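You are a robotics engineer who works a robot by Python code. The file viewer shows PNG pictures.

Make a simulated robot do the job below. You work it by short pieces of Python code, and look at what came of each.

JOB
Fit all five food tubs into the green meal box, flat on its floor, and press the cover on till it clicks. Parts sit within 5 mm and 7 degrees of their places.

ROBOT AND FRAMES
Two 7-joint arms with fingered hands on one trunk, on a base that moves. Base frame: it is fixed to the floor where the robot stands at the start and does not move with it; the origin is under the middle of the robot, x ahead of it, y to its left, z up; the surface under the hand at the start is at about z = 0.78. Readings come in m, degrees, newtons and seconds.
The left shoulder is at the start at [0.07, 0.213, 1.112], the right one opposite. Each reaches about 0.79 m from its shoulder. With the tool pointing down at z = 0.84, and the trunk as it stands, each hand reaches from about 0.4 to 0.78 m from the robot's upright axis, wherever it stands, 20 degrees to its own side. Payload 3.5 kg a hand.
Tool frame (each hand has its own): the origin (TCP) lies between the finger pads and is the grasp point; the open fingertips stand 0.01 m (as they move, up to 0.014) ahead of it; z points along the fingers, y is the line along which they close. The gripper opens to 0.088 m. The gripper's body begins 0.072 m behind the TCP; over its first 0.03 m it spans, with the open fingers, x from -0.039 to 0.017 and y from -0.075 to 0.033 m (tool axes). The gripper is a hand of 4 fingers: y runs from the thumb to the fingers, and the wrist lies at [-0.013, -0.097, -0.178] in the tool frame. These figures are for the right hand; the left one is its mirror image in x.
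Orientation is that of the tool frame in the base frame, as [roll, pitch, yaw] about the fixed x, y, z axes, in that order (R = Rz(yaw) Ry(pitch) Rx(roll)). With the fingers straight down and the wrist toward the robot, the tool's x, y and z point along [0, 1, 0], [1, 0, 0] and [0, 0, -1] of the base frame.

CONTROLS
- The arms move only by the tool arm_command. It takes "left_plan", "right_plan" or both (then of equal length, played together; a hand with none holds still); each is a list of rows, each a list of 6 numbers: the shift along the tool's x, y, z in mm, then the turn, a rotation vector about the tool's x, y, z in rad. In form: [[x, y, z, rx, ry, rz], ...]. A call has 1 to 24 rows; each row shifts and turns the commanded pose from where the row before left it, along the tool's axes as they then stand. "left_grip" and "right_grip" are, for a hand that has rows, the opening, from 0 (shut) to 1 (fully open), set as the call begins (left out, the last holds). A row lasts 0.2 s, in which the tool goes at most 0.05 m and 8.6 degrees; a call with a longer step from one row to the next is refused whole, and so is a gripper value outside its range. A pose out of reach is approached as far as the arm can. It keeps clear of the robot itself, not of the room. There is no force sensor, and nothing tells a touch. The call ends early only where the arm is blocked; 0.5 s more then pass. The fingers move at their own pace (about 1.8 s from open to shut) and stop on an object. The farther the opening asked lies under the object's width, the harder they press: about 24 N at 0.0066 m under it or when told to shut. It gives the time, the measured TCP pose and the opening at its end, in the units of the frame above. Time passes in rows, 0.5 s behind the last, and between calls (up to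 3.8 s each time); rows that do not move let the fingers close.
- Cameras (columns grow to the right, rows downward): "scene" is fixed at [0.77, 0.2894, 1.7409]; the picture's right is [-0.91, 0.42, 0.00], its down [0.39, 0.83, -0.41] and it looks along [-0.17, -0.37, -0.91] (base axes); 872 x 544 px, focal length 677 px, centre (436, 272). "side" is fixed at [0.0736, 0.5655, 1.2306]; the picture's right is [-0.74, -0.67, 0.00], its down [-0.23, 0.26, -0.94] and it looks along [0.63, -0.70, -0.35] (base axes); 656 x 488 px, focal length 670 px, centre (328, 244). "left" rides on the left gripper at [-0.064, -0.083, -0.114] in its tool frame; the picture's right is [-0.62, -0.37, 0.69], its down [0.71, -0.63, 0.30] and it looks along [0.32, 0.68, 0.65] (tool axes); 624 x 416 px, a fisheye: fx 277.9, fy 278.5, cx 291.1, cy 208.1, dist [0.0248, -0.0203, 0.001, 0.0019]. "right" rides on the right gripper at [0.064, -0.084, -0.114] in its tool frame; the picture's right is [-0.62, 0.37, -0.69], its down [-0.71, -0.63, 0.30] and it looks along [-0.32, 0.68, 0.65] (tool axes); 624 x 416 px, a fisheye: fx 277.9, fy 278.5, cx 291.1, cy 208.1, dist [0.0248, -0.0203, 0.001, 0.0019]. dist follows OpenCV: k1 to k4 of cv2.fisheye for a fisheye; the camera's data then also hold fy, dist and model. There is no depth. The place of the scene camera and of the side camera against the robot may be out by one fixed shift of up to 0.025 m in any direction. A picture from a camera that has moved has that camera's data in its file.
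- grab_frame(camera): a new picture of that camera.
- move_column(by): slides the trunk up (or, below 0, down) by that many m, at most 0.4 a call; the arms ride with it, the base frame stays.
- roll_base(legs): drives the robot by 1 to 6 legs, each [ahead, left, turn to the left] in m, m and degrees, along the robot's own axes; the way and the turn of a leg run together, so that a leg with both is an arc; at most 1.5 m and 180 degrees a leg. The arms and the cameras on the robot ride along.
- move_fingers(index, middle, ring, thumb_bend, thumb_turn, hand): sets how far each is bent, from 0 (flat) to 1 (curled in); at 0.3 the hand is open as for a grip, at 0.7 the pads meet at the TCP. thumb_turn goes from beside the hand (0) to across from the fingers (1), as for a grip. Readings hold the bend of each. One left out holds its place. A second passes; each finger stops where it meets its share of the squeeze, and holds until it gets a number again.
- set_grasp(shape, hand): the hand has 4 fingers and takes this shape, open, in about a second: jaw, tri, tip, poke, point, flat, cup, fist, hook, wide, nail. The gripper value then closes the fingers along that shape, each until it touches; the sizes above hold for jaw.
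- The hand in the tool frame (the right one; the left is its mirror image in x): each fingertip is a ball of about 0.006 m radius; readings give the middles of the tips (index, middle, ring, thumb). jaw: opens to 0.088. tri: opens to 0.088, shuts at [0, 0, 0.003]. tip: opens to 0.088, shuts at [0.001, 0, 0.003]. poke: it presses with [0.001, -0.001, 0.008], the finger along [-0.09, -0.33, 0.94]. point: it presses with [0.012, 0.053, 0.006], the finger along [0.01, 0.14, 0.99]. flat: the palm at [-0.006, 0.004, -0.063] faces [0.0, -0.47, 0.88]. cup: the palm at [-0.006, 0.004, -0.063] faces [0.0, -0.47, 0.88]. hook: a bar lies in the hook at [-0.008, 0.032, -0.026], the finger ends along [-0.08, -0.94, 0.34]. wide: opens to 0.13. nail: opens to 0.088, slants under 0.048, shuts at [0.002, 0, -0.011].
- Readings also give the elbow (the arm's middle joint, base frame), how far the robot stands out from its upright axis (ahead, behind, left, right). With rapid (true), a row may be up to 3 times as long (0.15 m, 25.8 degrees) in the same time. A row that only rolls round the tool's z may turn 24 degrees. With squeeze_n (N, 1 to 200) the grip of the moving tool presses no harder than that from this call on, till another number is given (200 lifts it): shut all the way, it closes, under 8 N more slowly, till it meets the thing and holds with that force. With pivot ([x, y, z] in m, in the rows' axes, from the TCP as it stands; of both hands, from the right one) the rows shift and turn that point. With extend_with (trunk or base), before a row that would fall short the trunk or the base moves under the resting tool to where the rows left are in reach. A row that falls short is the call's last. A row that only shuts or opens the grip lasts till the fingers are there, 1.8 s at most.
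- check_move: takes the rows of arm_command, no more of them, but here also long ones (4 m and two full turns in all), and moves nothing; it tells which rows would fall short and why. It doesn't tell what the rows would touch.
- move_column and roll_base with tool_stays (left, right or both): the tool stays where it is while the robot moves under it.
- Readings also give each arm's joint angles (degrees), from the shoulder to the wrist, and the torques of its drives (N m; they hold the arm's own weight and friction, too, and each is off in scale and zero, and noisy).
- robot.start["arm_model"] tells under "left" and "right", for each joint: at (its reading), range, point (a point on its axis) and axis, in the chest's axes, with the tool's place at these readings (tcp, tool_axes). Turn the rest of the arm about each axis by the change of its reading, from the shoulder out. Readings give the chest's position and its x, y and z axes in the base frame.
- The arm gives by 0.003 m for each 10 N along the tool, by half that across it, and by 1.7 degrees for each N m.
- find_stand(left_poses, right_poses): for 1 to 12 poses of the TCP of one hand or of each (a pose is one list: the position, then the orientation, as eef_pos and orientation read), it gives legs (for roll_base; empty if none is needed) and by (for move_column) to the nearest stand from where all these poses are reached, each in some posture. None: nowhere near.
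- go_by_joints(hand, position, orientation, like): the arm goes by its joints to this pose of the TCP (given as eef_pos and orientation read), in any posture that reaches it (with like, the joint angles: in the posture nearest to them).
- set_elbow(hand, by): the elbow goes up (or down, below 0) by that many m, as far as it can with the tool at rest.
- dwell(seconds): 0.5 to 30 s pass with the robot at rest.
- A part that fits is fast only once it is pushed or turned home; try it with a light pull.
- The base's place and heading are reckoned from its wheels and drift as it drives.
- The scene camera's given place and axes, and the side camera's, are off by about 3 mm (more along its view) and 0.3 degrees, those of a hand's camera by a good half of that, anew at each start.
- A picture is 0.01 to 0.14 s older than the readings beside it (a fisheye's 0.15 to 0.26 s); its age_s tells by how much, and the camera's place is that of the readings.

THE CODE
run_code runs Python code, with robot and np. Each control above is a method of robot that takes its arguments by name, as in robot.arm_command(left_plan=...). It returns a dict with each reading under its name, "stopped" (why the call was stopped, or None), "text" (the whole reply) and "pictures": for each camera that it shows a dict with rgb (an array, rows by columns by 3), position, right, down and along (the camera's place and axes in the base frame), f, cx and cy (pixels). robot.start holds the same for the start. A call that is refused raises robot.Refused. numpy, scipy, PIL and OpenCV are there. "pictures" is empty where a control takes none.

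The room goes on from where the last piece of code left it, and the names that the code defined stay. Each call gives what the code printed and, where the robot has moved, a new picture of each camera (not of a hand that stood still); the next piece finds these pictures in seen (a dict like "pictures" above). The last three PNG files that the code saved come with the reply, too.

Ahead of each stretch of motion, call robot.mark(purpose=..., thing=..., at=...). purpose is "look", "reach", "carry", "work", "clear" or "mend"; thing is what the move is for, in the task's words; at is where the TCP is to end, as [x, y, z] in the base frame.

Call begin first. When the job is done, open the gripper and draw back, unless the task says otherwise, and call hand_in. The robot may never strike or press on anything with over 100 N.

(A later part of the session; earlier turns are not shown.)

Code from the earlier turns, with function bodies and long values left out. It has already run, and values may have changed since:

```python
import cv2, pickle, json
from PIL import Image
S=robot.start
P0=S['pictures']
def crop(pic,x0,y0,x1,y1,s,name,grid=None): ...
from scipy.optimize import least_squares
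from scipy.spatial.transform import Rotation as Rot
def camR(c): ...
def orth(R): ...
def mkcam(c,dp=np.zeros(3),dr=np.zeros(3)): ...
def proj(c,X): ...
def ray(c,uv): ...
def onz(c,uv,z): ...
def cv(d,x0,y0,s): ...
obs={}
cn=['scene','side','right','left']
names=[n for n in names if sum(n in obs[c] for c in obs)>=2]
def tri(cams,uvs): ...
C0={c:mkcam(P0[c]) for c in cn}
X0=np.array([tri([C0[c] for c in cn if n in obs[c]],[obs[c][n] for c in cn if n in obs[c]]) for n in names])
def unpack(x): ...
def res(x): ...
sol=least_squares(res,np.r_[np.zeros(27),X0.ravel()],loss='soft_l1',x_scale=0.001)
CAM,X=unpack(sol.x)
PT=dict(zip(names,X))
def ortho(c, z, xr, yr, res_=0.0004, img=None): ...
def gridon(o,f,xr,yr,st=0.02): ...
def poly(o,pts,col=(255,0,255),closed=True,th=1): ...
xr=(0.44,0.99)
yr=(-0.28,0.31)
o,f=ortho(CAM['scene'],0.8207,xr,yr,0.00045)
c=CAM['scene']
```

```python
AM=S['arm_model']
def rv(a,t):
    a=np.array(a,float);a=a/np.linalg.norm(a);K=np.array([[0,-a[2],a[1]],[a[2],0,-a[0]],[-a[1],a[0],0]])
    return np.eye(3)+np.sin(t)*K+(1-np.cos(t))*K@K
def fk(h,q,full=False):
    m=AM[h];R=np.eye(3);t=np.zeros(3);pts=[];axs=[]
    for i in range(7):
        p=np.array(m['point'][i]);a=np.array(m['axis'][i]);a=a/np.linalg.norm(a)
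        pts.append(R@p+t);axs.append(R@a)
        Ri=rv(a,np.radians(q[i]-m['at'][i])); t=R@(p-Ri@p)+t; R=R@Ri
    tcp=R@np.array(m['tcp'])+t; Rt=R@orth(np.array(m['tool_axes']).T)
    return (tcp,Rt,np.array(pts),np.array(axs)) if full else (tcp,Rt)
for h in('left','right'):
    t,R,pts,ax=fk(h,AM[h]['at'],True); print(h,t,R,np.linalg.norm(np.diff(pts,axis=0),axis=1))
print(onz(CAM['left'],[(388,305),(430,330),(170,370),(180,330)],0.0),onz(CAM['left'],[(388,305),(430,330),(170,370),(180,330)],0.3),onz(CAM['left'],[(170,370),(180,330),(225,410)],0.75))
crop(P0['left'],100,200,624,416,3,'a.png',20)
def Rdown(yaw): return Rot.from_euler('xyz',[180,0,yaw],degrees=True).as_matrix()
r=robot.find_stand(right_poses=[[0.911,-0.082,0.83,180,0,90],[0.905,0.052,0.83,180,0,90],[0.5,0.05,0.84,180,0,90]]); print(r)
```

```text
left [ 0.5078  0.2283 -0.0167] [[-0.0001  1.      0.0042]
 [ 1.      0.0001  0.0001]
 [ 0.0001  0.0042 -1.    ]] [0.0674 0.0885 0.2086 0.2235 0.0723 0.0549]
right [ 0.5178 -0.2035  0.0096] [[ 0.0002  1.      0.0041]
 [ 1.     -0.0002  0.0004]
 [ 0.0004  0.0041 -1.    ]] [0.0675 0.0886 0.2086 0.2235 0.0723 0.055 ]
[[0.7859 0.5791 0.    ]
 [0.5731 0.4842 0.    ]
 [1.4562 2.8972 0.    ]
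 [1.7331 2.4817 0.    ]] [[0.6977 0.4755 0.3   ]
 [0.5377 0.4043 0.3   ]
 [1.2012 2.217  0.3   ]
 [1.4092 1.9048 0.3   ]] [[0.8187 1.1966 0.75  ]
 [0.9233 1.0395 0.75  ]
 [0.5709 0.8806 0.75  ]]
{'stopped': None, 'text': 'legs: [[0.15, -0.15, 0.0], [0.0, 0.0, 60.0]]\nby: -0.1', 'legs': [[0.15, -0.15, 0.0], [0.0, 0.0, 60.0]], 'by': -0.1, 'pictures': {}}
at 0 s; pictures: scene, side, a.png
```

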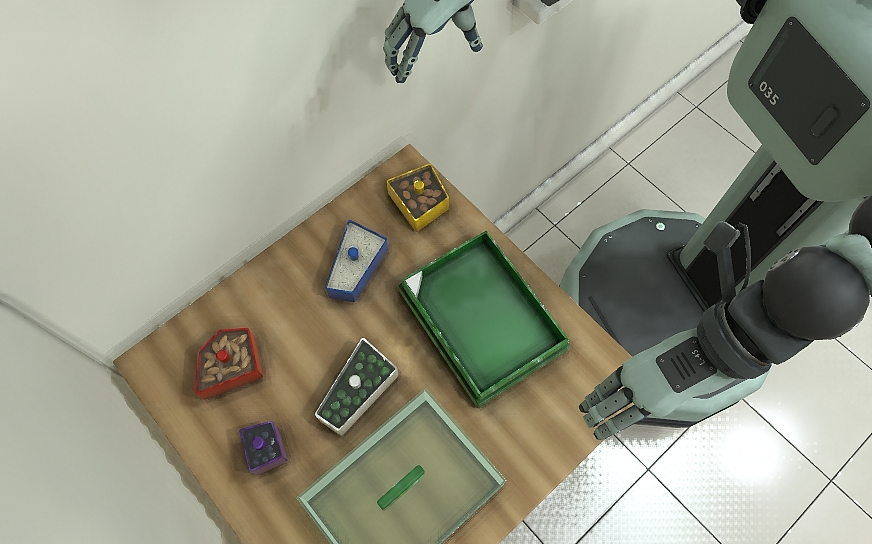

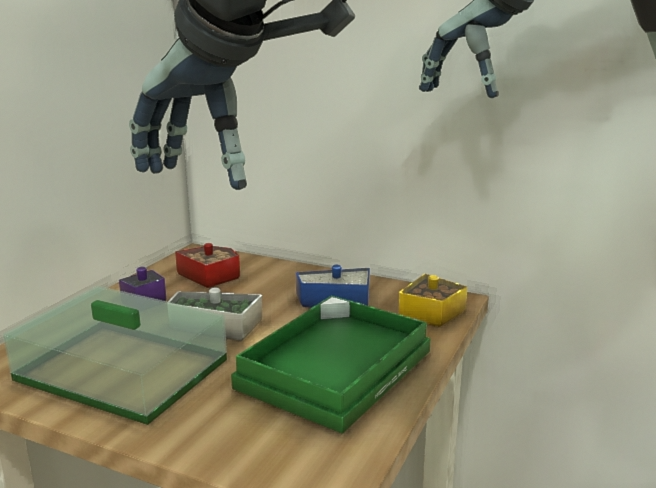

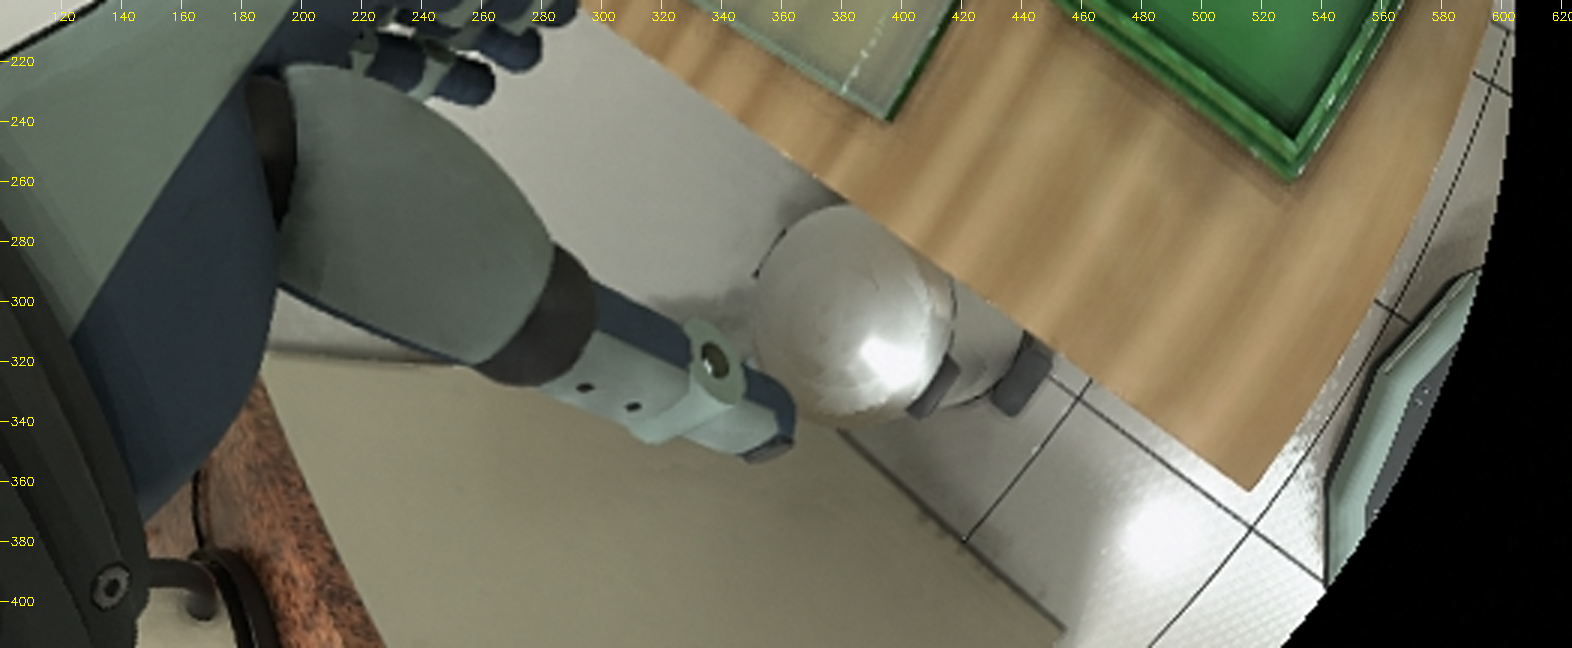

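```python
def R2(a): a=np.radians(a); return np.array([[np.cos(a),-np.sin(a)],[np.sin(a),np.cos(a)]])
NV=dict(Y=4,B=4,R=5,W=4,P=4)
POLY={t:np.array([PT[t+str(i+1)][:2] for i in range(n)]) for t,n in NV.items()}
KN={t:PT[t+'k'][:2].copy() for t in NV}
def cent(p):
    x,y=p.T;x1,y1=np.roll(p,-1,0).T;cr=x*y1-x1*y;A=cr.sum()/2
    return np.array([((x+x1)*cr).sum(),((y+y1)*cr).sum()])/(6*A),A
for t in NV: print(t,(cent(POLY[t])[0]-KN[t])*1000,cent(POLY[t])[1]*1e6)
boxc=np.mean([PT['G%d'%i][:2] for i in(1,2,3,4)],0); boxa=7.7
def boxpoly(c,a,w,l,tx,ty):
    p=np.array([[w/2,-l/2+ty],[w/2-tx,-l/2],[-w/2,-l/2],[-w/2,l/2],[w/2,l/2]]); return p@R2(a).T+c
def edges(p):
    e=np.roll(p,-1,0)-p; e/=np.linalg.norm(e,axis=1)[:,None]
    n=np.c_[e[:,1],-e[:,0]]*np.sign(cent(p)[1]); return n,(n*p).sum(1)
ADJ=[('R',2,'B',2),('R',2,'P',2),('R',1,'W',3),('W',3,'P',3),('Y',3,'W',2),('Y',3,'P',0),('B',3,'Y',2),('B',3,'P',1)]
WALL=[('R',3,4),('R',4,0),('R',0,1),('W',0,1),('W',1,2),('Y',0,2),('Y',1,3),('B',0,3),('B',1,4)]
def layout(POLY,KN,bp,init):
    T=list(NV)
    def put(x): return {t:(POLY[t]-KN[t])@R2(x[3*i+2]).T+x[3*i:3*i+2] for i,t in enumerate(T)}
    def gaps(x):
        Q=put(x);g=[];w=[]
        for a,i,b,j in ADJ:
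            n,d=edges(Q[a]); g+=[Q[b][k%len(Q[b])]@n[i]-d[i] for k in(j,j+1)]
        n,d=edges(bp)
        for a,j,i in WALL: w+=[d[i]-Q[a][k%len(Q[a])]@n[i] for k in(j,j+1)]
        return np.array(g),np.array(w)
    def r(x):
        g,w=gaps(x); return np.r_[g-x[15],w-x[16],0.5*(x[15]-x[16])]*1000
    s=least_squares(r,np.r_[np.ravel([init[t] for t in T]),0.004,0.003],x_scale=np.r_[[0.001,0.001,1]*5,.001,.001])
    return {t:s.x[3*i:3*i+3] for i,t in enumerate(T)},put(s.x),gaps(s.x)
bp=boxpoly(boxc,boxa,0.143,0.199,0.029,0.029)
init=dict(Y=[0.51,0.06,-82],B=[0.58,0.06,-120],R=[0.59,-0.05,29],W=[0.51,-0.05,74],P=[0.55,0.01,-155])
TG,Q,gp=layout(POLY,KN,bp,init); print(TG); print(gp[0]*1000,gp[1]*1000)
xr=(0.44,0.66);yr=(-0.13,0.14)
o,f=ortho(CAM['scene'],0.8247,xr,yr,0.0003); gridon(o,f,xr,yr)
poly(o,f(bp),(255,255,255))
COL=dict(Y=(255,255,0),B=(0,100,255),R=(255,0,0),W=(255,255,255),P=(255,0,255))
for t in NV: poly(o,f(Q[t]),COL[t])
Image.fromarray(o).save('a.png')
```

```text
Y [-0.5437 -0.4475] -5329.536732186411
B [-0.4155  0.6774] -5946.183801250248
R [-0.2989 -0.8635] -5527.2203631683315
W [0.2791 0.3347] -6402.36363367986
P [ 0.4745 -0.0874] -2307.576890624927
{'Y': array([  0.5105,   0.0611, -82.1161]), 'B': array([   0.5843,    0.0584, -119.4674]), 'R': array([ 0.5884, -0.0438, 28.8035]), 'W': array([ 0.514 , -0.0429, 74.2226]), 'P': array([   0.5503,    0.0071, -154.2504])}
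[3.9563 3.4257 2.902  3.8705 2.1283 2.7886 3.1366 2.63   3.8425 3.0903 3.9336 2.852  3.122  2.3282 2.4912 3.1771] [1.3283 1.2144 2.4375 2.9177 2.3783 2.8624 2.423  2.0621 1.4948 0.8871 1.7446 1.8522 3.0181 2.6252 1.957  3.0036 1.6402 0.9177]
at 0 s; pictures: a.png
```

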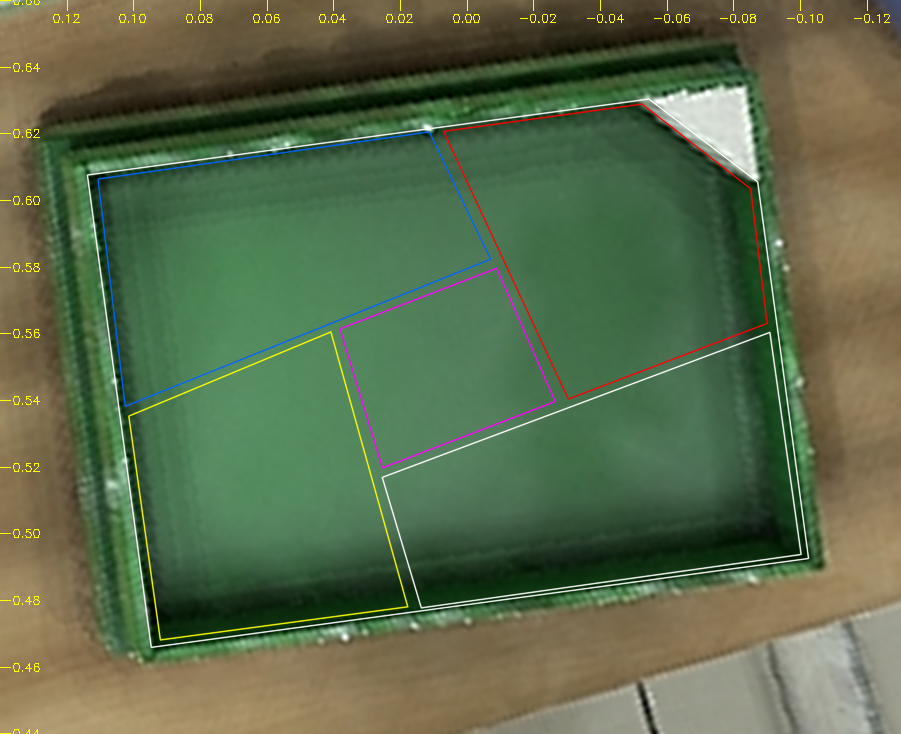

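```python
import time
LIM={h:np.array(AM[h]['range']) for h in AM}
def ik(h,p,R,q0,it=40,marg=3,qref=None):
    q=np.array(q0,float);lo=LIM[h][:,0]+marg;hi=LIM[h][:,1]-marg
    for k in range(it):
        t,Rt,pts,ax=fk(h,q,True)
        e=np.r_[p-t,0.2*Rot.from_matrix(R@Rt.T).as_rotvec()]
        if np.linalg.norm(e)<3e-4 and k>0: return q,True
        J=np.vstack([np.cross(ax,t-pts).T,0.2*ax.T]); w=np.ones(7)
        for _ in range(3):
            Jw=J*w; dq=np.degrees(Jw.T@np.linalg.solve(Jw@Jw.T+1e-5*np.eye(6),e))*w
            bad=((q<=lo+1e-6)&(dq<0))|((q>=hi-1e-6)&(dq>0))
            if not bad.any(): break
            w[bad]=0
        dq*=min(1,15/max(1e-9,np.abs(dq).max())); q=np.clip(q+dq,lo,hi)
    return q,False
def tochest(p,yaw,st):
    # st = x,y,heading,chest z
    xy=R2(-st[2])@(np.array(p[:2])-st[:2]); return np.array([xy[0]-0.005,xy[1],p[2]-st[3]]),Rdown(yaw-st[2])
def track(h,q,p0,y0,p1,y1,n):
    for s in np.linspace(0,1,n+1)[1:]:
        q,ok=ik(h,p0+(p1-p0)*s,Rdown(y0+(y1-y0)*s),q)
    return q,ok
def yawrange(h,pc,ys=(90,120,60,150,30)):
    for y in ys:
        q,ok=track(h,AM[h]['at'],np.array(AM[h]['tcp']),90,pc,y,5)
        if ok:break
    if not ok: return None
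    out=[]
    for sg in(-1,1):
        qq=q;yy=y
        while abs(yy-y)<200:
            q2,ok=ik(h,pc,Rdown(yy+10*sg),qq,it=25)
            if not ok:break
            qq=q2;yy+=10*sg
        out.append(yy)
    return out
t0=time.time()
for dz in(-0.28,-0.18,-0.08):
    print('dz',dz)
    for x in(0.75,0.7,0.6,0.5,0.4,0.3):
        print(x,[yawrange('right',np.array([x,y,dz])) for y in(0.1,0,-0.1,-0.2,-0.3,-0.4)])
print(time.time()-t0)
```

```text
dz -0.28
0.75 [None, None, None, None, None, None]
0.7 [None, [100, 120], [60, 140], [30, 130], [30, 120], [40, 100]]
0.6 [[70, 170], [60, 190], [30, 200], [-30, 200], [-30, 180], [-30, 150]]
0.5 [[80, 230], [50, 270], [0, 290], [-110, 290], [-110, 290], [-110, 290]]
0.4 [[90, 250], [60, 280], [-110, 280], [-110, 280], [-110, 280], [-110, 280]]
0.3 [[120, 270], [150, 250], [-80, 40], None, [130, 260], [80, 180]]
dz -0.18
0.75 [None, None, None, [70, 100], None, None]
0.7 [None, [90, 130], [60, 140], [30, 140], [20, 130], [30, 100]]
0.6 [[80, 180], [60, 200], [30, 200], [10, 200], [-40, 190], [-30, 160]]
0.5 [[80, 230], [50, 280], [10, 290], [-110, 290], [-110, 290], [-110, 290]]
0.4 [[80, 260], [40, 290], [-100, 290], [120, 280], [80, 280], [80, 280]]
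0.3 [[100, 280], [50, 80], [-80, 30], None, [150, 210], None]
dz -0.08
0.75 [None, None, None, None, None, None]
0.7 [None, [100, 130], [60, 140], [30, 130], [30, 120], [30, 100]]
0.6 [[100, 170], [60, 190], [40, 200], [10, 200], [-30, 180], [-30, 150]]
0.5 [[80, 230], [50, 260], [20, 290], [-10, 290], [-110, 290], [-90, 210]]
0.4 [[80, 280], [40, 290], [-10, 290], [-110, 290], [-110, 290], [140, 280]]
0.3 [[80, 290], [20, 100], [-80, 40], None, None, None]
25.266783475875854
at 0 s; pictures: none, as the robot has not moved
```

```python
def pose_of(r,h): return np.array(r[h+'_eef_pos'],float),Rot.from_euler('xyz',r[h+'_orientation'],degrees=True).as_matrix()
def rows_from(p0,R0,poses):
    rows=[];p,R=p0,R0
    for p1,R1 in poses:
        rows.append([float(v) for v in np.r_[R.T@(np.array(p1)-p)*1000,Rot.from_matrix(R.T@R1).as_rotvec()]]); p,R=np.array(p1),R1
    return rows
p0,R0=pose_of(S,'right')
for wp in ([([0.68,-0.2,0.9],130),([0.68,-0.2,0.83],130),([0.68,-0.2,0.9],130),([0.55,-0.2,0.9],60),([0.4,-0.2,0.9],-25),([0.4,-0.2,0.83],-25)],
           [([0.45,-0.2,0.9],90),([0.45,-0.2,0.83],150),([0.45,-0.2,0.83],200),([0.45,-0.2,0.83],240),([0.45,-0.2,0.83],270)]):
    t0=time.time()
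    r=robot.check_move(right_plan=rows_from(p0,R0,[(p,Rdown(y)) for p,y in wp])); print(r,time.time()-t0)
```

```text
{'stopped': None, 'text': 'every row is in reach\nright fingertips at the last pose, as now bent (base frame): [[0.383, -0.247, 0.828], [0.37, -0.242, 0.827], [0.358, -0.236, 0.83], [0.421, -0.155, 0.829]]', 'every row is in reach': '', 'right fingertips at the last pose, as now bent (base frame)': [[0.383, -0.247, 0.828], [0.37, -0.242, 0.827], [0.358, -0.236, 0.83], [0.421, -0.155, 0.829]], 'pictures': {}} 0.3072364330291748
{'stopped': None, 'text': 'every row is in reach\nright fingertips at the last pose, as now bent (base frame): [[0.401, -0.205, 0.828], [0.4, -0.191, 0.827], [0.4, -0.177, 0.83], [0.5, -0.2, 0.829]]', 'every row is in reach': '', 'right fingertips at the last pose, as now bent (base frame)': [[0.401, -0.205, 0.828], [0.4, -0.191, 0.827], [0.4, -0.177, 0.83], [0.5, -0.2, 0.829]], 'pictures': {}} 0.25668954849243164
at 0 s; pictures: scene, side
```

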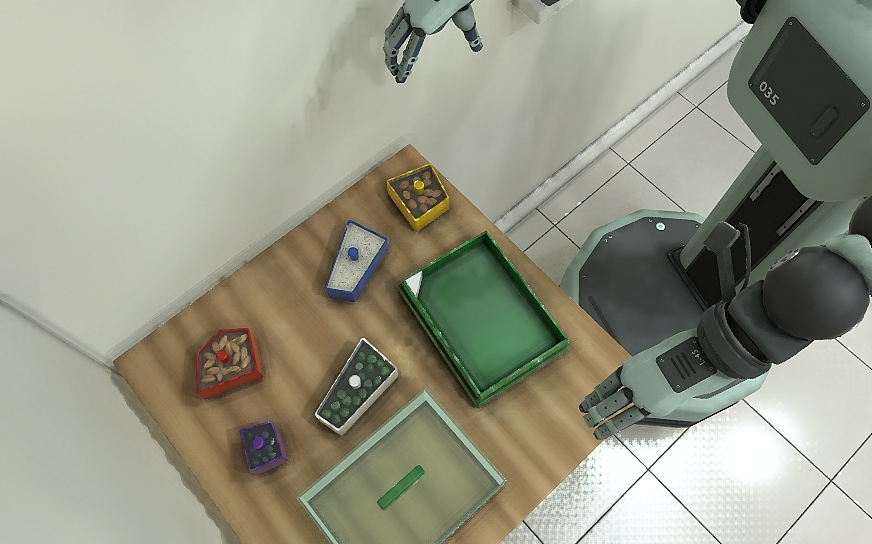

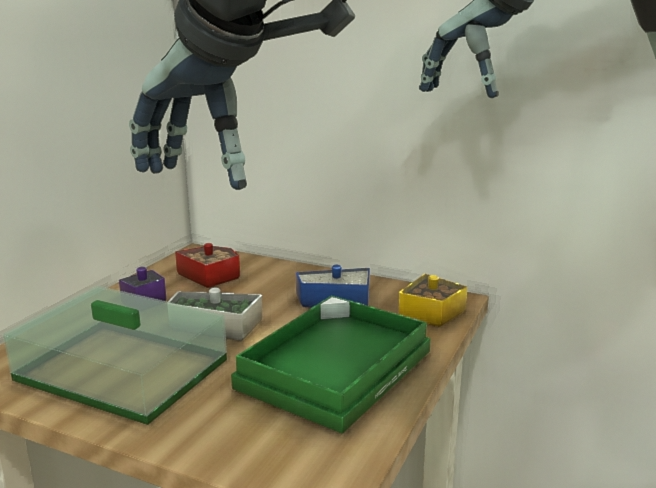

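```python
def fkv(h,q):
    m=AM[h];N=len(q);R=np.tile(np.eye(3),(N,1,1));t=np.zeros((N,3));pts=[];axs=[]
    for i in range(7):
        p=np.array(m['point'][i]);a=np.array(m['axis'][i]);a=a/np.linalg.norm(a)
        pts.append(R@p+t);axs.append(R@a)
        th=np.radians(q[:,i]-m['at'][i]);K=np.array([[0,-a[2],a[1]],[a[2],0,-a[0]],[-a[1],a[0],0]])
        Ri=np.eye(3)+np.sin(th)[:,None,None]*K+(1-np.cos(th))[:,None,None]*(K@K)
        t=np.einsum('nij,nj->ni',R,p-Ri@p)+t;R=R@Ri
    return R@np.array(m['tcp'])+t,R@orth(np.array(m['tool_axes']).T),np.stack(pts,1),np.stack(axs,1)
def Rdv(y):
    y=np.radians(y);R=np.zeros((len(y),3,3));R[:,0,0]=np.cos(y);R[:,1,0]=np.sin(y);R[:,0,1]=np.sin(y);R[:,1,1]=-np.cos(y);R[:,2,2]=-1;return R
def ikv(h,p,R,q,it=6,marg=5):
    lo=LIM[h][:,0]+marg;hi=LIM[h][:,1]-marg;q=q.copy()
    for k in range(it+1):
        t,Rt,pts,ax=fkv(h,q); E=R@Rt.transpose(0,2,1)
        e=np.c_[p-t,0.1*np.c_[E[:,2,1]-E[:,1,2],E[:,0,2]-E[:,2,0],E[:,1,0]-E[:,0,1]]]
        if k==it:break
        J=np.concatenate([np.cross(ax,t[:,None]-pts),0.2*ax],2).transpose(0,2,1);w=np.ones_like(q)
        for _ in range(2):
            Jw=J*w[:,None,:];dq=np.degrees(np.einsum('nji,nj->ni',Jw,np.linalg.solve(Jw@Jw.transpose(0,2,1)+2e-5*np.eye(6),e[...,None])[...,0]))*w
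            w[((q<=lo+1e-6)&(dq<0))|((q>=hi-1e-6)&(dq>0))]=0
        dq*=np.minimum(1,15/np.maximum(1e-9,np.abs(dq).max(1)))[:,None];q=np.clip(q+dq,lo,hi)
    return q,np.linalg.norm(e,axis=1),pts
WA=16.5; nW=np.array([-np.sin(np.radians(WA)),np.cos(np.radians(WA))]); uW=np.array([np.cos(np.radians(WA)),np.sin(np.radians(WA))])
stands=[]
for v in(-0.1,-0.05,0,0.05,0.1):
    dv=max(0.01-v,0,v-0.09); umax=0.41-np.sqrt(0.295**2-dv**2)
    for u in(umax,umax-0.04):
        for hd in(15,25,35,45,55):
            for cz in(1.11,1.04,1.18):
                stands.append(np.r_[u*uW+v*nW,hd,cz])
stands=np.array(stands)
CV=np.array([0.756,0.187])
jobs={t:(KN[t],TG[t][:2],TG[t][2],np.arange(0,200,15)) for t in NV}
jobs['C']=(CV,boxc,81.6,np.array([16.1]))
def tochv(p,z,yaw,st):
    d=p-st[:,:2];a=np.radians(st[:,2]);return np.c_[np.cos(a)*d[:,0]+np.sin(a)*d[:,1]-0.005,-np.sin(a)*d[:,0]+np.cos(a)*d[:,1],z-st[:,3]],yaw-st[:,2]
def evaljob(h,t,stands):
    a,b,dy,ys=jobs[t];st=np.repeat(stands,len(ys),0);y=np.tile(ys,len(stands)).astype(float);N=len(st)
    zg=0.83 if t!='C' else 0.855
    q=np.tile(np.array(AM[h]['at']),(N,1));pp=np.tile(AM[h]['tcp'],(N,1));yp=np.full(N,90.)
    err=np.zeros(N);cl=np.full(N,9.)
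    for j,(p,z,yy,n) in enumerate([(a,zg+0.07,y,8),(a,zg,y,1),(a,zg+0.07,y,1),(b,zg+0.07,y+dy,10),(b,zg,y+dy,2)]):
        pc,yc=tochv(p,z,yy,st)
        for s in np.linspace(0,1,n+1)[1:]:
            q,e,pts=ikv(h,pp+(pc-pp)*s,Rdv(yp+(yc-yp)*s),q,it=4)
            if j>0 or s==1:
                err=np.maximum(err,e); an=np.radians(st[:,2])[:,None]
                wx=st[:,:1]+np.cos(an)*pts[:,:,0]-np.sin(an)*pts[:,:,1];wy=st[:,1:2]+np.sin(an)*pts[:,:,0]+np.cos(an)*pts[:,:,1]
                cl=np.minimum(cl,(wx*nW[0]+wy*nW[1]+0.493).min(1))
        pp,yp=pc,yc
    return err.reshape(len(stands),-1),cl.reshape(len(stands),-1)
t0=time.time();EV={t:evaljob('right',t,stands) for t in jobs};print(time.time()-t0)
cnt=np.array([((EV[t][0]<0.002)&(EV[t][1]>0.13)).sum(1) for t in jobs]).T
print(list(jobs))
order=np.argsort(-(np.minimum(cnt[:,:5],4).min(1)*100+np.minimum(cnt,5).sum(1)+50*cnt[:,5]))
for i in order[:25]: print(stands[i],cnt[i])
```

```text
9.255465269088745
['Y', 'B', 'R', 'W', 'P', 'C']
[ 0.0437  0.1172 45.      1.11  ] [4 5 2 6 5 0]
[ 0.082   0.1286 35.      1.11  ] [3 3 2 8 6 0]
[ 0.082   0.1286 35.      1.18  ] [4 3 2 9 4 0]
[ 0.0577  0.0692 45.      1.18  ] [3 5 2 9 3 0]
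[ 0.0577  0.0692 45.      1.11  ] [2 4 2 4 5 0]
[ 0.082   0.1286 45.      1.11  ] [2 4 2 3 5 0]
[ 0.0577  0.0692 35.      1.11  ] [3 3 2 8 2 0]
[ 0.082   0.1286 45.      1.18  ] [3 6 1 6 6 0]
[ 0.082   0.1286 35.      1.04  ] [2 1 1 4 6 0]
[ 0.0437  0.1172 55.      1.18  ] [4 7 0 6 3 0]
[ 0.0437  0.1172 45.      1.18  ] [5 5 0 6 1 0]
[ 0.0437  0.1172 35.      1.18  ] [5 6 0 9 0 0]
[ 0.0577  0.0692 55.      1.18  ] [3 6 0 1 5 0]
[ 0.082   0.1286 25.      1.11  ] [3 4 0 9 2 0]
[ 0.082   0.1286 15.      1.18  ] [4 6 0 6 0 0]
[ 0.0961  0.0806 45.      1.18  ] [1 4 0 4 6 0]
[ 0.082   0.1286 55.      1.18  ] [3 6 0 3 3 0]
[ 0.0437  0.1172 15.      1.18  ] [4 8 0 7 0 0]
[ 0.0437  0.1172 15.      1.11  ] [4 7 0 6 0 0]
[ 0.0437  0.1172 45.      1.04  ] [4 4 0 1 5 0]
[ 0.0437  0.1172 25.      1.11  ] [3 6 0 9 0 0]
[ 0.0721  0.0213 45.      1.11  ] [0 2 1 5 6 0]
[ 0.0437  0.1172 15.      1.04  ] [4 4 0 5 0 0]
[ 0.0437  0.1172 25.      1.18  ] [3 6 0 6 0 0]
[ 0.0961  0.0806 15.      1.11  ] [3 5 0 5 0 0]
at 0 s; pictures: none, as the robot has not moved
```

```python
uv=lambda P:np.c_[np.atleast_2d(P)[:,:2]@uW,np.atleast_2d(P)[:,:2]@nW]
print('cabinet foot',uv(onz(CAM['left'],[(378,342),(420,380),(455,410)],0.0)))
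for z in(0.85,0.9,0.95): print(z,uv(onz(CAM['left'],[(187,326),(205,365),(226,412),(170,383),(190,412)],z)))
# rectilinear view of left camera toward the counter, and of right camera
def persp(c,az,el,fov=90,n=700):
    a,e=np.radians([az,el]);al=np.array([np.cos(a)*np.cos(e),np.sin(a)*np.cos(e),np.sin(e)]);r=np.array([np.sin(a),-np.cos(a),0]);d=np.cross(al,r)
    g=(np.arange(n)-n/2)/(n/2)*np.tan(np.radians(fov/2));U,V=np.meshgrid(g,g)
    w=proj(c,c['p']+al+U.reshape(-1,1)*r+V.reshape(-1,1)*d).astype(np.float32)
    return cv2.remap(c['rgb'],w[:,0].reshape(n,n),w[:,1].reshape(n,n),cv2.INTER_CUBIC)
Image.fromarray(persp(CAM['left'],70,-30,100)).save('a.png')
stands=[]
for v in(0.03,0.07,0.1,0.14,0.18):
    dv=max(0.01-v,0,v-0.09); umax=0.41-np.sqrt(0.29**2-dv**2)
    for u in(umax,umax-0.02):
        for hd in(25,30,35,40,45):
            for cz in(1.07,1.11,1.15):
                stands.append(np.r_[u*uW+v*nW,hd,cz])
stands=np.array(stands)
jobs={t:(KN[t],TG[t][:2],TG[t][2],np.arange(0,200,10)) for t in NV}
jobs['C']=(CV,boxc,81.6,np.array([16.1])); jobs['C2']=(CV,boxc,-98.4,np.array([196.1]))
EV={t:evaljob('right',t,stands) for t in jobs}
OK={t:((EV[t][0]<0.002)&(EV[t][1]>0.13)) for t in jobs}
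cnt=np.array([OK[t].sum(1) for t in jobs]).T
order=np.argsort(-(np.minimum(cnt[:,:5],4).min(1)*100+np.minimum(cnt[:,:5],7).sum(1)+50*cnt[:,5:].max(1)))
for i in order[:14]: print(stands[i],cnt[i],np.round([EV['C'][0][i,0],EV['C2'][0][i,0]],4),[(t,int(jobs[t][3][OK[t][i]].min()),int(jobs[t][3][OK[t][i]].max())) for t in NV if OK[t][i].any()])
```

```text
cabinet foot [[0.8488 0.4967]
 [0.5794 0.4966]
 [0.3674 0.4953]]
0.85 [[0.9983 0.5389]
 [0.8529 0.5325]
 [0.7179 0.5401]
 [0.949  0.7516]
 [0.8109 0.6974]]
0.9 [[0.9226 0.4679]
 [0.7977 0.4624]
 [0.6816 0.469 ]
 [0.8802 0.6507]
 [0.7615 0.6042]]
0.95 [[0.847  0.3969]
 [0.7424 0.3923]
 [0.6454 0.3978]
 [0.8115 0.5499]
 [0.7122 0.5109]]
[ 0.0777  0.2107 35.      1.07  ] [5 6 5 7 9 0 0] [0.1027 0.084 ] [('Y', 0, 40), ('B', 0, 50), ('R', 60, 100), ('W', 50, 190), ('P', 50, 130)]
[ 0.0795  0.1696 40.      1.15  ] [ 5  7  4 10  9  0  0] [0.0814 0.0381] [('Y', 0, 40), ('B', 10, 70), ('R', 70, 100), ('W', 60, 190), ('P', 50, 130)]
[ 0.0603  0.1639 45.      1.15  ] [5 9 4 8 8 0 0] [0.0679 0.0579] [('Y', 0, 40), ('B', 0, 80), ('R', 60, 90), ('W', 50, 190), ('P', 50, 120)]
[ 0.0603  0.1639 45.      1.11  ] [5 8 5 5 8 0 0] [0.0864 0.0748] [('Y', 0, 40), ('B', 0, 70), ('R', 60, 100), ('W', 60, 190), ('P', 60, 130)]
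[ 0.0676  0.1243 45.      1.11  ] [4 7 4 7 8 0 0] [0.0865 0.0497] [('Y', 0, 30), ('B', 10, 80), ('R', 80, 110), ('W', 90, 190), ('P', 60, 130)]
[ 0.0777  0.2107 35.      1.11  ] [ 5  6  4 10  9  0  0] [0.0733 0.0567] [('Y', 0, 40), ('B', 0, 50), ('R', 60, 90), ('W', 50, 190), ('P', 40, 120)]
[ 0.0676  0.1243 40.      1.15  ] [ 5  6  4 10  8  0  0] [0.0566 0.0392] [('Y', 0, 40), ('B', 10, 60), ('R', 70, 100), ('W', 70, 190), ('P', 50, 120)]
[ 0.0795  0.1696 40.      1.11  ] [4 7 4 8 8 0 0] [0.0927 0.0574] [('Y', 0, 30), ('B', 10, 70), ('R', 70, 100), ('W', 70, 190), ('P', 60, 130)]
[ 0.0795  0.1696 35.      1.15  ] [ 5  4  4 14  8  0  0] [0.0615 0.035 ] [('Y', 0, 40), ('B', 10, 40), ('R', 60, 90), ('W', 60, 190), ('P', 50, 120)]
[ 0.0676  0.1243 40.      1.11  ] [4 6 4 6 9 0 0] [0.0663 0.047 ] [('Y', 0, 30), ('B', 10, 60), ('R', 80, 110), ('W', 80, 190), ('P', 50, 130)]
[ 0.0795  0.1696 45.      1.11  ] [4 7 5 4 8 0 0] [0.0451 0.0442] [('Y', 0, 30), ('B', 10, 70), ('R', 70, 110), ('W', 100, 150), ('P', 70, 140)]
[ 0.076   0.0955 35.      1.15  ] [ 4  4  4 11  7  0  0] [0.0397 0.0369] [('Y', 0, 30), ('B', 20, 50), ('R', 80, 110), ('W', 90, 190), ('P', 60, 120)]
[ 0.0868  0.13   35.      1.15  ] [ 4  4  4 12  9  0  0] [0.0521 0.0462] [('Y', 0, 30), ('B', 20, 50), ('R', 80, 110), ('W', 80, 190), ('P', 50, 130)]
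[ 0.0603  0.1639 40.      1.07  ] [5 6 4 4 9 0 0] [0.0946 0.0582] [('Y', 0, 40), ('B', 10, 60), ('R', 70, 100), ('W', 60, 190), ('P', 50, 130)]
at 0 s; pictures: a.png
```

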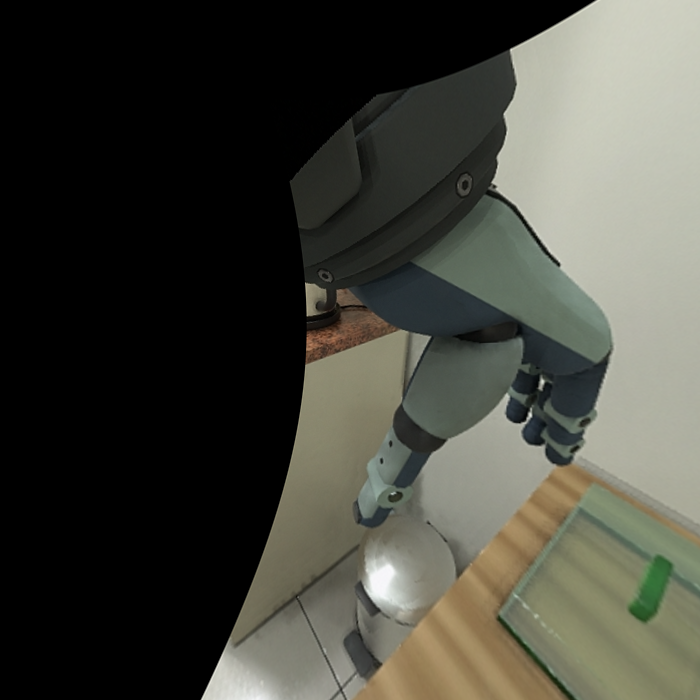

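```python
stands=np.array([[x,y,hd,cz] for (x,y,hd) in [(0.08,0.13,35),(0.08,0.17,35),(0.075,0.10,35),(0.085,0.14,30),(0.06,0.13,42),(0.0,0.12,25),(0.0,0.15,10),(-0.03,0.08,30)] for cz in(1.11,1.16,1.21,1.26)])
jobs={t:(KN[t],TG[t][:2],TG[t][2],np.arange(0,200,10)) for t in NV}
jobs['C']=(CV,boxc,81.6,np.array([16.1])); jobs['C2']=(CV,boxc,-98.4,np.array([196.1]))
EV={t:evaljob('right',t,stands) for t in jobs}
OK={t:((EV[t][0]<0.002)&(EV[t][1]>0.12)) for t in jobs}
for i in range(len(stands)): print(stands[i],np.round([EV['C'][0][i,0],EV['C2'][0][i,0]],3),' '.join(t+':'+''.join('#' if k else '.' for k in OK[t][i]) for t in NV))
```

```text
[ 0.08  0.13 35.    1.11] [0.054 0.047] Y:####................ B:.####............... R:.........###........ W:........############ P:.....#########......
[ 0.08  0.13 35.    1.16] [0.045 0.039] Y:#####............... B:.#####.............. R:........###......... W:........############ P:.....########.......
[ 0.08  0.13 35.    1.21] [0.03  0.021] Y:#######............. B:.#####...##......... R:.................... W:......############## P:.......#####........
[ 0.08  0.13 35.    1.26] [0.211 0.212] Y:.####............... B:.####.#............. R:.................... W:....################ P:....................
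[ 0.08  0.17 35.    1.11] [0.072 0.044] Y:####................ B:.####............... R:.......####......... W:.......#######..#### P:....##########......
[ 0.08  0.17 35.    1.16] [0.059 0.033] Y:#####............... B:.####............... R:......####.......... W:......############## P:.....########.......
[ 0.08  0.17 35.    1.21] [0.024 0.016] Y:#######............. B:######.............. R:.................... W:.....############### P:.......####.........
[ 0.08  0.17 35.    1.26] [0.006 0.002] Y:######.............. B:####.#.............. R:.................... W:..################## P:....................
[ 0.075  0.1   35.     1.11 ] [0.042 0.043] Y:###................. B:..###............... R:.........###........ W:.........########### P:......########......
[ 0.075  0.1   35.     1.16 ] [0.038 0.034] Y:#####............... B:..####.............. R:........###......... W:........############ P:......#######.......
[ 0.075  0.1   35.     1.21 ] [0.026 0.034] Y:##.###.............. B:.#####.............. R:.................... W:.......############# P:....................
[ 0.075  0.1   35.     1.26 ] [0.01  0.249] Y:##.................. B:.#####.............. R:.................... W:......############## P:....................
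[ 0.085  0.14  30.     1.11 ] [0.042 0.047] Y:####................ B:.####............... R:........####........ W:........############ P:.....#########......
[ 0.085  0.14  30.     1.16 ] [0.069 0.033] Y:#####............... B:.#####.............. R:.......####......... W:.......############# P:......######........
[ 0.085  0.14  30.     1.21 ] [0.024 0.015] Y:#######............. B:.######............. R:.................... W:......############## P:.........#..........
[ 0.085  0.14  30.     1.26 ] [0.207 0.199] Y:##.#................ B:#########........... R:.................... W:...################. P:....................
[ 0.06  0.13 42.    1.11] [0.074 0.043] Y:####................ B:.#######............ R:.......####......... W:.......########....# P:.....########.......
[ 0.06  0.13 42.    1.16] [0.06  0.033] Y:#####............... B:.#######............ R:......####.......... W:.......####...#..### P:.....########.......
[ 0.06  0.13 42.    1.21] [0.025 0.02 ] Y:#######............. B:.#######............ R:.................... W:.....########.###### P:........###.........
[ 0.06  0.13 42.    1.26] [0.006 0.205] Y:#####.#............. B:######.............. R:.................... W:..#################. P:....................
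[ 0.    0.12 25.    1.11] [0.075 0.084] Y:####................ B:############........ R:.................... W:.....############... P:....................
[ 0.    0.12 25.    1.16] [0.09  0.095] Y:#####............... B:############........ R:.................... W:.....###########.... P:....................
[ 0.    0.12 25.    1.21] [0.098 0.166] Y:######.............. B:############........ R:.................... W:.....##########..... P:....................
[ 0.    0.12 25.    1.26] [0.113 0.121] Y:######.............. B:.....#######........ R:.................... W:.......######....... P:....................
[ 0.    0.15 10.    1.11] [0.165 0.131] Y:###########......... B:......#............. R:.................... W:.......#######...... P:....................
[ 0.    0.15 10.    1.16] [0.144 0.141] Y:###########......... B:.......#............ R:.................... W:........####........ P:....................
[ 0.    0.15 10.    1.21] [0.172 0.154] Y:###########......... B:.................... R:.................... W:.................... P:....................
[ 0.    0.15 10.    1.26] [0.155 0.17 ] Y:#####.#####......... B:.................... R:.................... W:.................... P:....................
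[-0.03  0.08 30.    1.11] [0.151 0.151] Y:#####............... B:############........ R:.................... W:......##########.... P:....................
[-0.03  0.08 30.    1.16] [0.15  0.113] Y:#####............... B:############........ R:.................... W:......#########..... P:....................
[-0.03  0.08 30.    1.21] [0.186 0.127] Y:######.............. B:......######........ R:.................... W:.......#######...... P:....................
[-0.03  0.08 30.    1.26] [0.134 0.162] Y:######.............. B:.........###........ R:.................... W:.........###........ P:....................
at 0 s; pictures: none, as the robot has not moved
```

```python
def relwp(st,wps):
    out=[]
    for p,y in wps:
        xy=R2(-st[2])@(np.array(p[:2])-np.array(st[:2])); out.append(([xy[0],xy[1],p[2]-(st[3]-1.1115)],Rdown(y-st[2])))
    return out
def jobwp(t,y):
    a,b,dy,_=jobs[t]; zg=0.83 if t[0]!='C' else 0.855
    return [([*a,zg+0.07],y),([*a,zg],y),([*a,zg+0.07],y),([*(a+b)/2,zg+0.07],y+dy/2),([*b,zg+0.07],y+dy),([*b,zg],y+dy)]
def chk(h,st,wps):
    p0,R0=pose_of(S,h)
    return robot.check_move(**{h+'_plan':rows_from(p0,R0,relwp(st,wps))})['text']
t0=time.time()
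ys=list(range(40,170,15));print(ys)
for st in [(0.08,0.14,32,1.11),(0.08,0.14,32,1.16),(0.08,0.14,32,1.24)]:
    print(st,' '.join(t+':'+''.join('#' if chk('right',st,jobwp(t,y)).startswith('every') else '.' for y in ys) for t in NV),time.time()-t0)
    print(chk('right',st,jobwp('C',16.1))[:400]);print(chk('right',st,jobwp('C2',196.1))[:400])
```

```text
[40, 55, 70, 85, 100, 115, 130, 145, 160]
(0.08, 0.14, 32, 1.11) Y:......... B:#........ R:.####.... W:..####### P:.#####... 28.74393343925476
right hand would fall short: row 5, 6 (row 5: joint 4 at its end (1 is at the shoulder); short by 0.047 m and 13.0 degrees; the last pose is in reach with the trunk moved by 0.05 m; with extend_with the robot looks for a place from which the rows are in reach)
right fingertips at the last pose, as now bent (base frame): [[0.374, -0.379, 0.855], [0.369, -0.392, 0.854], [0.363, -0.404, 0.857], [0.28
right hand would fall short: row 5, 6 (row 5: joint 1, 4 at its end (1 is at the shoulder); short by 0.035 m and 12.0 degrees; the last pose is in reach with the trunk moved by 0.05 m; with extend_with the robot looks for a place from which the rows are in reach)
right fingertips at the last pose, as now bent (base frame): [[0.374, -0.379, 0.855], [0.369, -0.392, 0.854], [0.363, -0.404, 0.857], [0
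(0.08, 0.14, 32, 1.16) Y:......... B:##....### R:.####.... W:.######## P:.#####... 56.828861474990845
right hand would fall short: row 5, 6 (row 5: joint 4 at its end (1 is at the shoulder); short by 0.04 m and 11.0 degrees; another posture of the arm reaches the last pose; with extend_with the robot looks for a place from which the rows are in reach)
right fingertips at the last pose, as now bent (base frame): [[0.374, -0.379, 0.805], [0.369, -0.392, 0.804], [0.363, -0.404, 0.807], [0.282, -0.342
right hand would fall short: row 5, 6 (row 5: joint 1, 4 at its end (1 is at the shoulder); short by 0.029 m and 10.0 degrees; another posture of the arm reaches the last pose; with extend_with the robot looks for a place from which the rows are in reach)
right fingertips at the last pose, as now bent (base frame): [[0.374, -0.379, 0.805], [0.369, -0.392, 0.804], [0.363, -0.404, 0.807], [0.282, -0
(0.08, 0.14, 32, 1.24) Y:......#.. B:####..#.# R:......... W:######### P:......... 93.63667583465576
every row is in reach
right fingertips at the last pose, as now bent (base frame): [[0.374, -0.379, 0.725], [0.369, -0.392, 0.724], [0.363, -0.405, 0.727], [0.282, -0.342, 0.725]]
every row is in reach
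right fingertips at the last pose, as now bent (base frame): [[0.374, -0.379, 0.725], [0.369, -0.392, 0.724], [0.363, -0.405, 0.727], [0.282, -0.342, 0.725]]
at 0 s; pictures: scene, side
```

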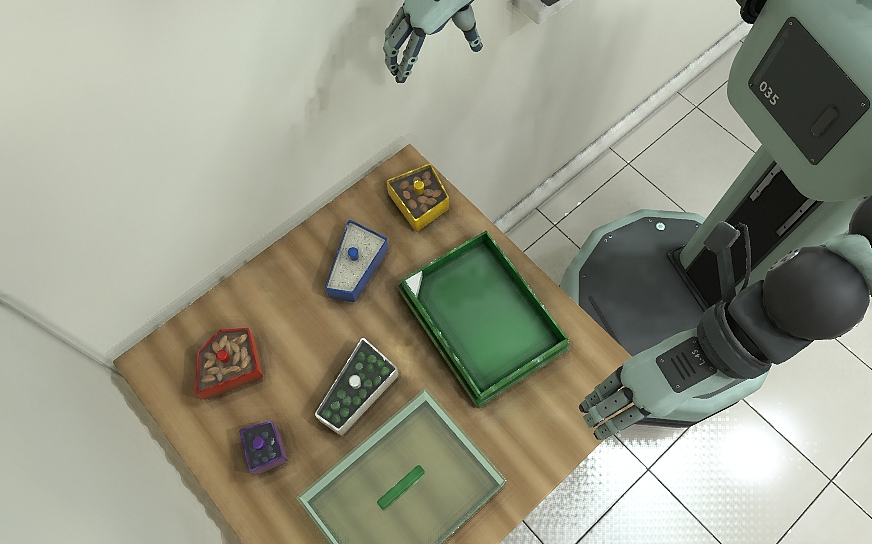

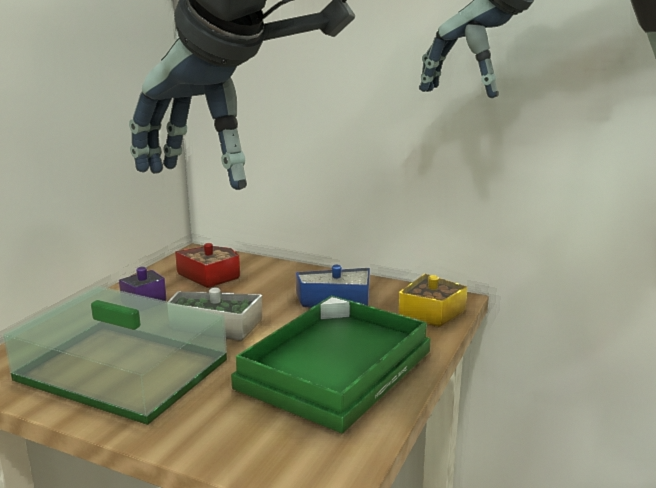

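```python
ikv.__defaults__=(6,10)
stands=np.array([[x,y,hd,cz] for x in(-0.06,-0.02,0.02,0.05) for y in(0.08,0.13,0.18,0.23) for hd in(15,25,32,40) for cz in(1.11,1.17)])
jobs={t:(KN[t],TG[t][:2],TG[t][2],np.arange(0,200,10)) for t in NV}
EV={t:evaljob('right',t,stands) for t in 'YBW'}
OK={t:((EV[t][0]<0.002)&(EV[t][1]>0.115)) for t in 'YBW'}
sc=OK['Y'][:,5:12].sum(1)+OK['B'][:,5:13].sum(1)+np.minimum(OK['W'][:,3:12].sum(1),5)
for i in np.argsort(-sc)[:20]: print(stands[i],' '.join(t+':'+''.join('#' if k else '.' for k in OK[t][i]) for t in 'YBW'))
```

```text
[-0.02  0.23 15.    1.11] Y:###########......... B:....#########....... W:......#######.......
[ 0.02  0.23 15.    1.17] Y:###########......... B:#############....... W:....###########.....
[ 0.02  0.18 15.    1.17] Y:######.###.......... B:#############....... W:.....##########.....
[-0.02  0.18 15.    1.11] Y:###########......... B:.....####..##....... W:......#######.......
[-0.02  0.18 15.    1.17] Y:#########........... B:......#######....... W:......######........
[ 0.05  0.18 15.    1.17] Y:#####..#.#.......... B:#############....... W:....#############...
[-0.02  0.13 32.    1.17] Y:#######............. B:#############....... W:....############....
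[-0.06  0.08 40.    1.11] Y:######.#............ B:.###########........ W:.....##########.....
[-0.02  0.13 40.    1.17] Y:##########.......... B:########.#.......... W:...#############....
[-0.02  0.13 25.    1.17] Y:#####....#.......... B:..###########....... W:.....##########.....
[-0.02  0.08 32.    1.17] Y:######.............. B:#############....... W:.....###########....
[-0.02  0.18 32.    1.11] Y:#####.#............. B:#############....... W:....############....
[-0.02  0.23 15.    1.17] Y:#######............. B:.....########....... W:.......####.........
[-0.06  0.08 40.    1.17] Y:#########........... B:...#######.......... W:....#.########......
[-0.06  0.23 25.    1.17] Y:####.######......... B:......#####......... W:.......###..........
[-0.06  0.18 25.    1.17] Y:#####.#####......... B:.......######....... W:........###.........
[ 0.02  0.18 25.    1.17] Y:######.............. B:#############....... W:...##############...
[ 0.05  0.23 25.    1.17] Y:######.#............ B:############........ W:....##############..
[-0.02  0.08 25.    1.17] Y:######.............. B:......#######....... W:.......########.....
[-0.02  0.08 32.    1.11] Y:####................ B:#############....... W:.....############...
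at 0 s; pictures: none, as the robot has not moved
```

```python
t0=time.time()
ys=list(range(40,125,15));print(ys)
for st in [(0.0,0.22,15,1.1115),(0.0,0.22,15,1.15),(-0.01,0.20,18,1.15)]:
    print(st,' '.join(t+':'+''.join('#' if chk('right',st,jobwp(t,y)).startswith('every') else '.' for y in ys) for t in 'YBW'),time.time()-t0)
for st in [(0.085,0.19,33,1.1115),(0.085,0.19,33,1.15)]:
    print(st,' '.join(t+':'+''.join('#' if chk('right',st,jobwp(t,y)).startswith('every') else '.' for y in ys) for t in 'RP'),time.time()-t0)
print(onz(CAM['scene'],[(871,543),(871,400),(700,543),(530,543)],0))
```

```text
[40, 55, 70, 85, 100, 115]
(0.0, 0.22, 15, 1.1115) Y:###### B:###### W:###### 5.926639556884766
(0.0, 0.22, 15, 1.15) Y:###### B:###### W:###### 12.006594181060791
(-0.01, 0.2, 18, 1.15) Y:###### B:###### W:###### 18.156718254089355
(0.085, 0.19, 33, 1.1115) R:#####. P:###### 22.99968457221985
(0.085, 0.19, 33, 1.15) R:.###.. P:###### 28.32499384880066
[[-0.2099  0.671   0.    ]
 [-0.4356  0.3963  0.    ]
 [ 0.16    0.4997  0.    ]
 [ 0.528   0.3294  0.    ]]
at 0 s; pictures: scene, side
```

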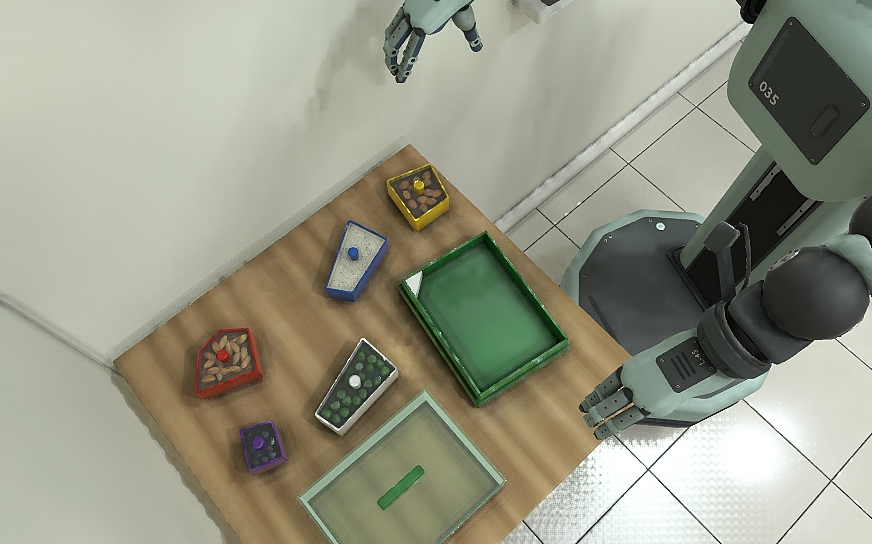

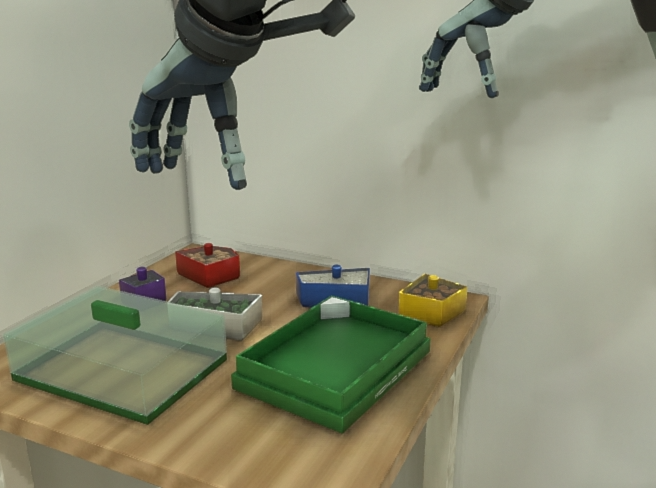

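```python
LOG=[]
robot.mark(purpose='reach',thing='yellow food tub',at=[0.552,-0.215,0.83])
r=robot.roll_base(legs=[[0.032,0.218,15]])
print(r['text']); LAST=r
```

```text
time: 2.2
left_eef_pos: [0.4423, 0.5734, 1.092]
left_orientation: [-179.8, 0.1, 104.9]
left_gripper_width: 0.0877
left_shape: jaw
left_bend: [0.3, 0.3, 0.3, 0.3, 0.97]
left_fingertips: [[-0.0049, 0.0488, 0.002], [0.0088, 0.0499, 0.0032], [0.0232, 0.0507, 0.0001], [0.0001, -0.0505, 0.001]]
left_joint angles: [167.3, 23.1, 19.2, 110.3, 31.4, -19.7, -16.2]
left_joint torques: [8.02, -2.45, 3.47, -4.38, -0.25, 0.4, 0.02]
left_elbow: [0.0756, 0.566, 1.3739]
right_eef_pos: [0.5631, 0.1584, 1.1185]
right_orientation: [-179.8, 0.1, 104.8]
right_gripper_width: 0.0876
right_shape: jaw
right_bend: [0.3, 0.3, 0.3, 0.3, 0.97]
right_fingertips: [[0.0045, 0.0486, 0.0022], [-0.0087, 0.0501, 0.0031], [-0.0235, 0.05, -0.0004], [0.0005, -0.05, 0.0014]]
right_joint angles: [162.1, 25.8, 33.2, 103.7, 45.0, -21.9, -19.3]
right_joint torques: [10.33, -2.01, 3.13, -4.36, -0.2, 0.34, 0.02]
right_elbow: [0.2614, -0.0498, 1.3639]
trunk travel left (down, up): [-0.675, 0.165]
robot x, y, heading: [0.0051, 0.2184, 15.0]
stands out: [0.588, 0.265, 0.391, 0.399]
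chest position: [0.0072, 0.2213, 1.112]
chest axes: [[0.9665, 0.2565, -0.003], [-0.2565, 0.9665, -0.0017], [0.0024, 0.0024, 1.0]]
at 2 s; pictures: scene, right, left, side
```

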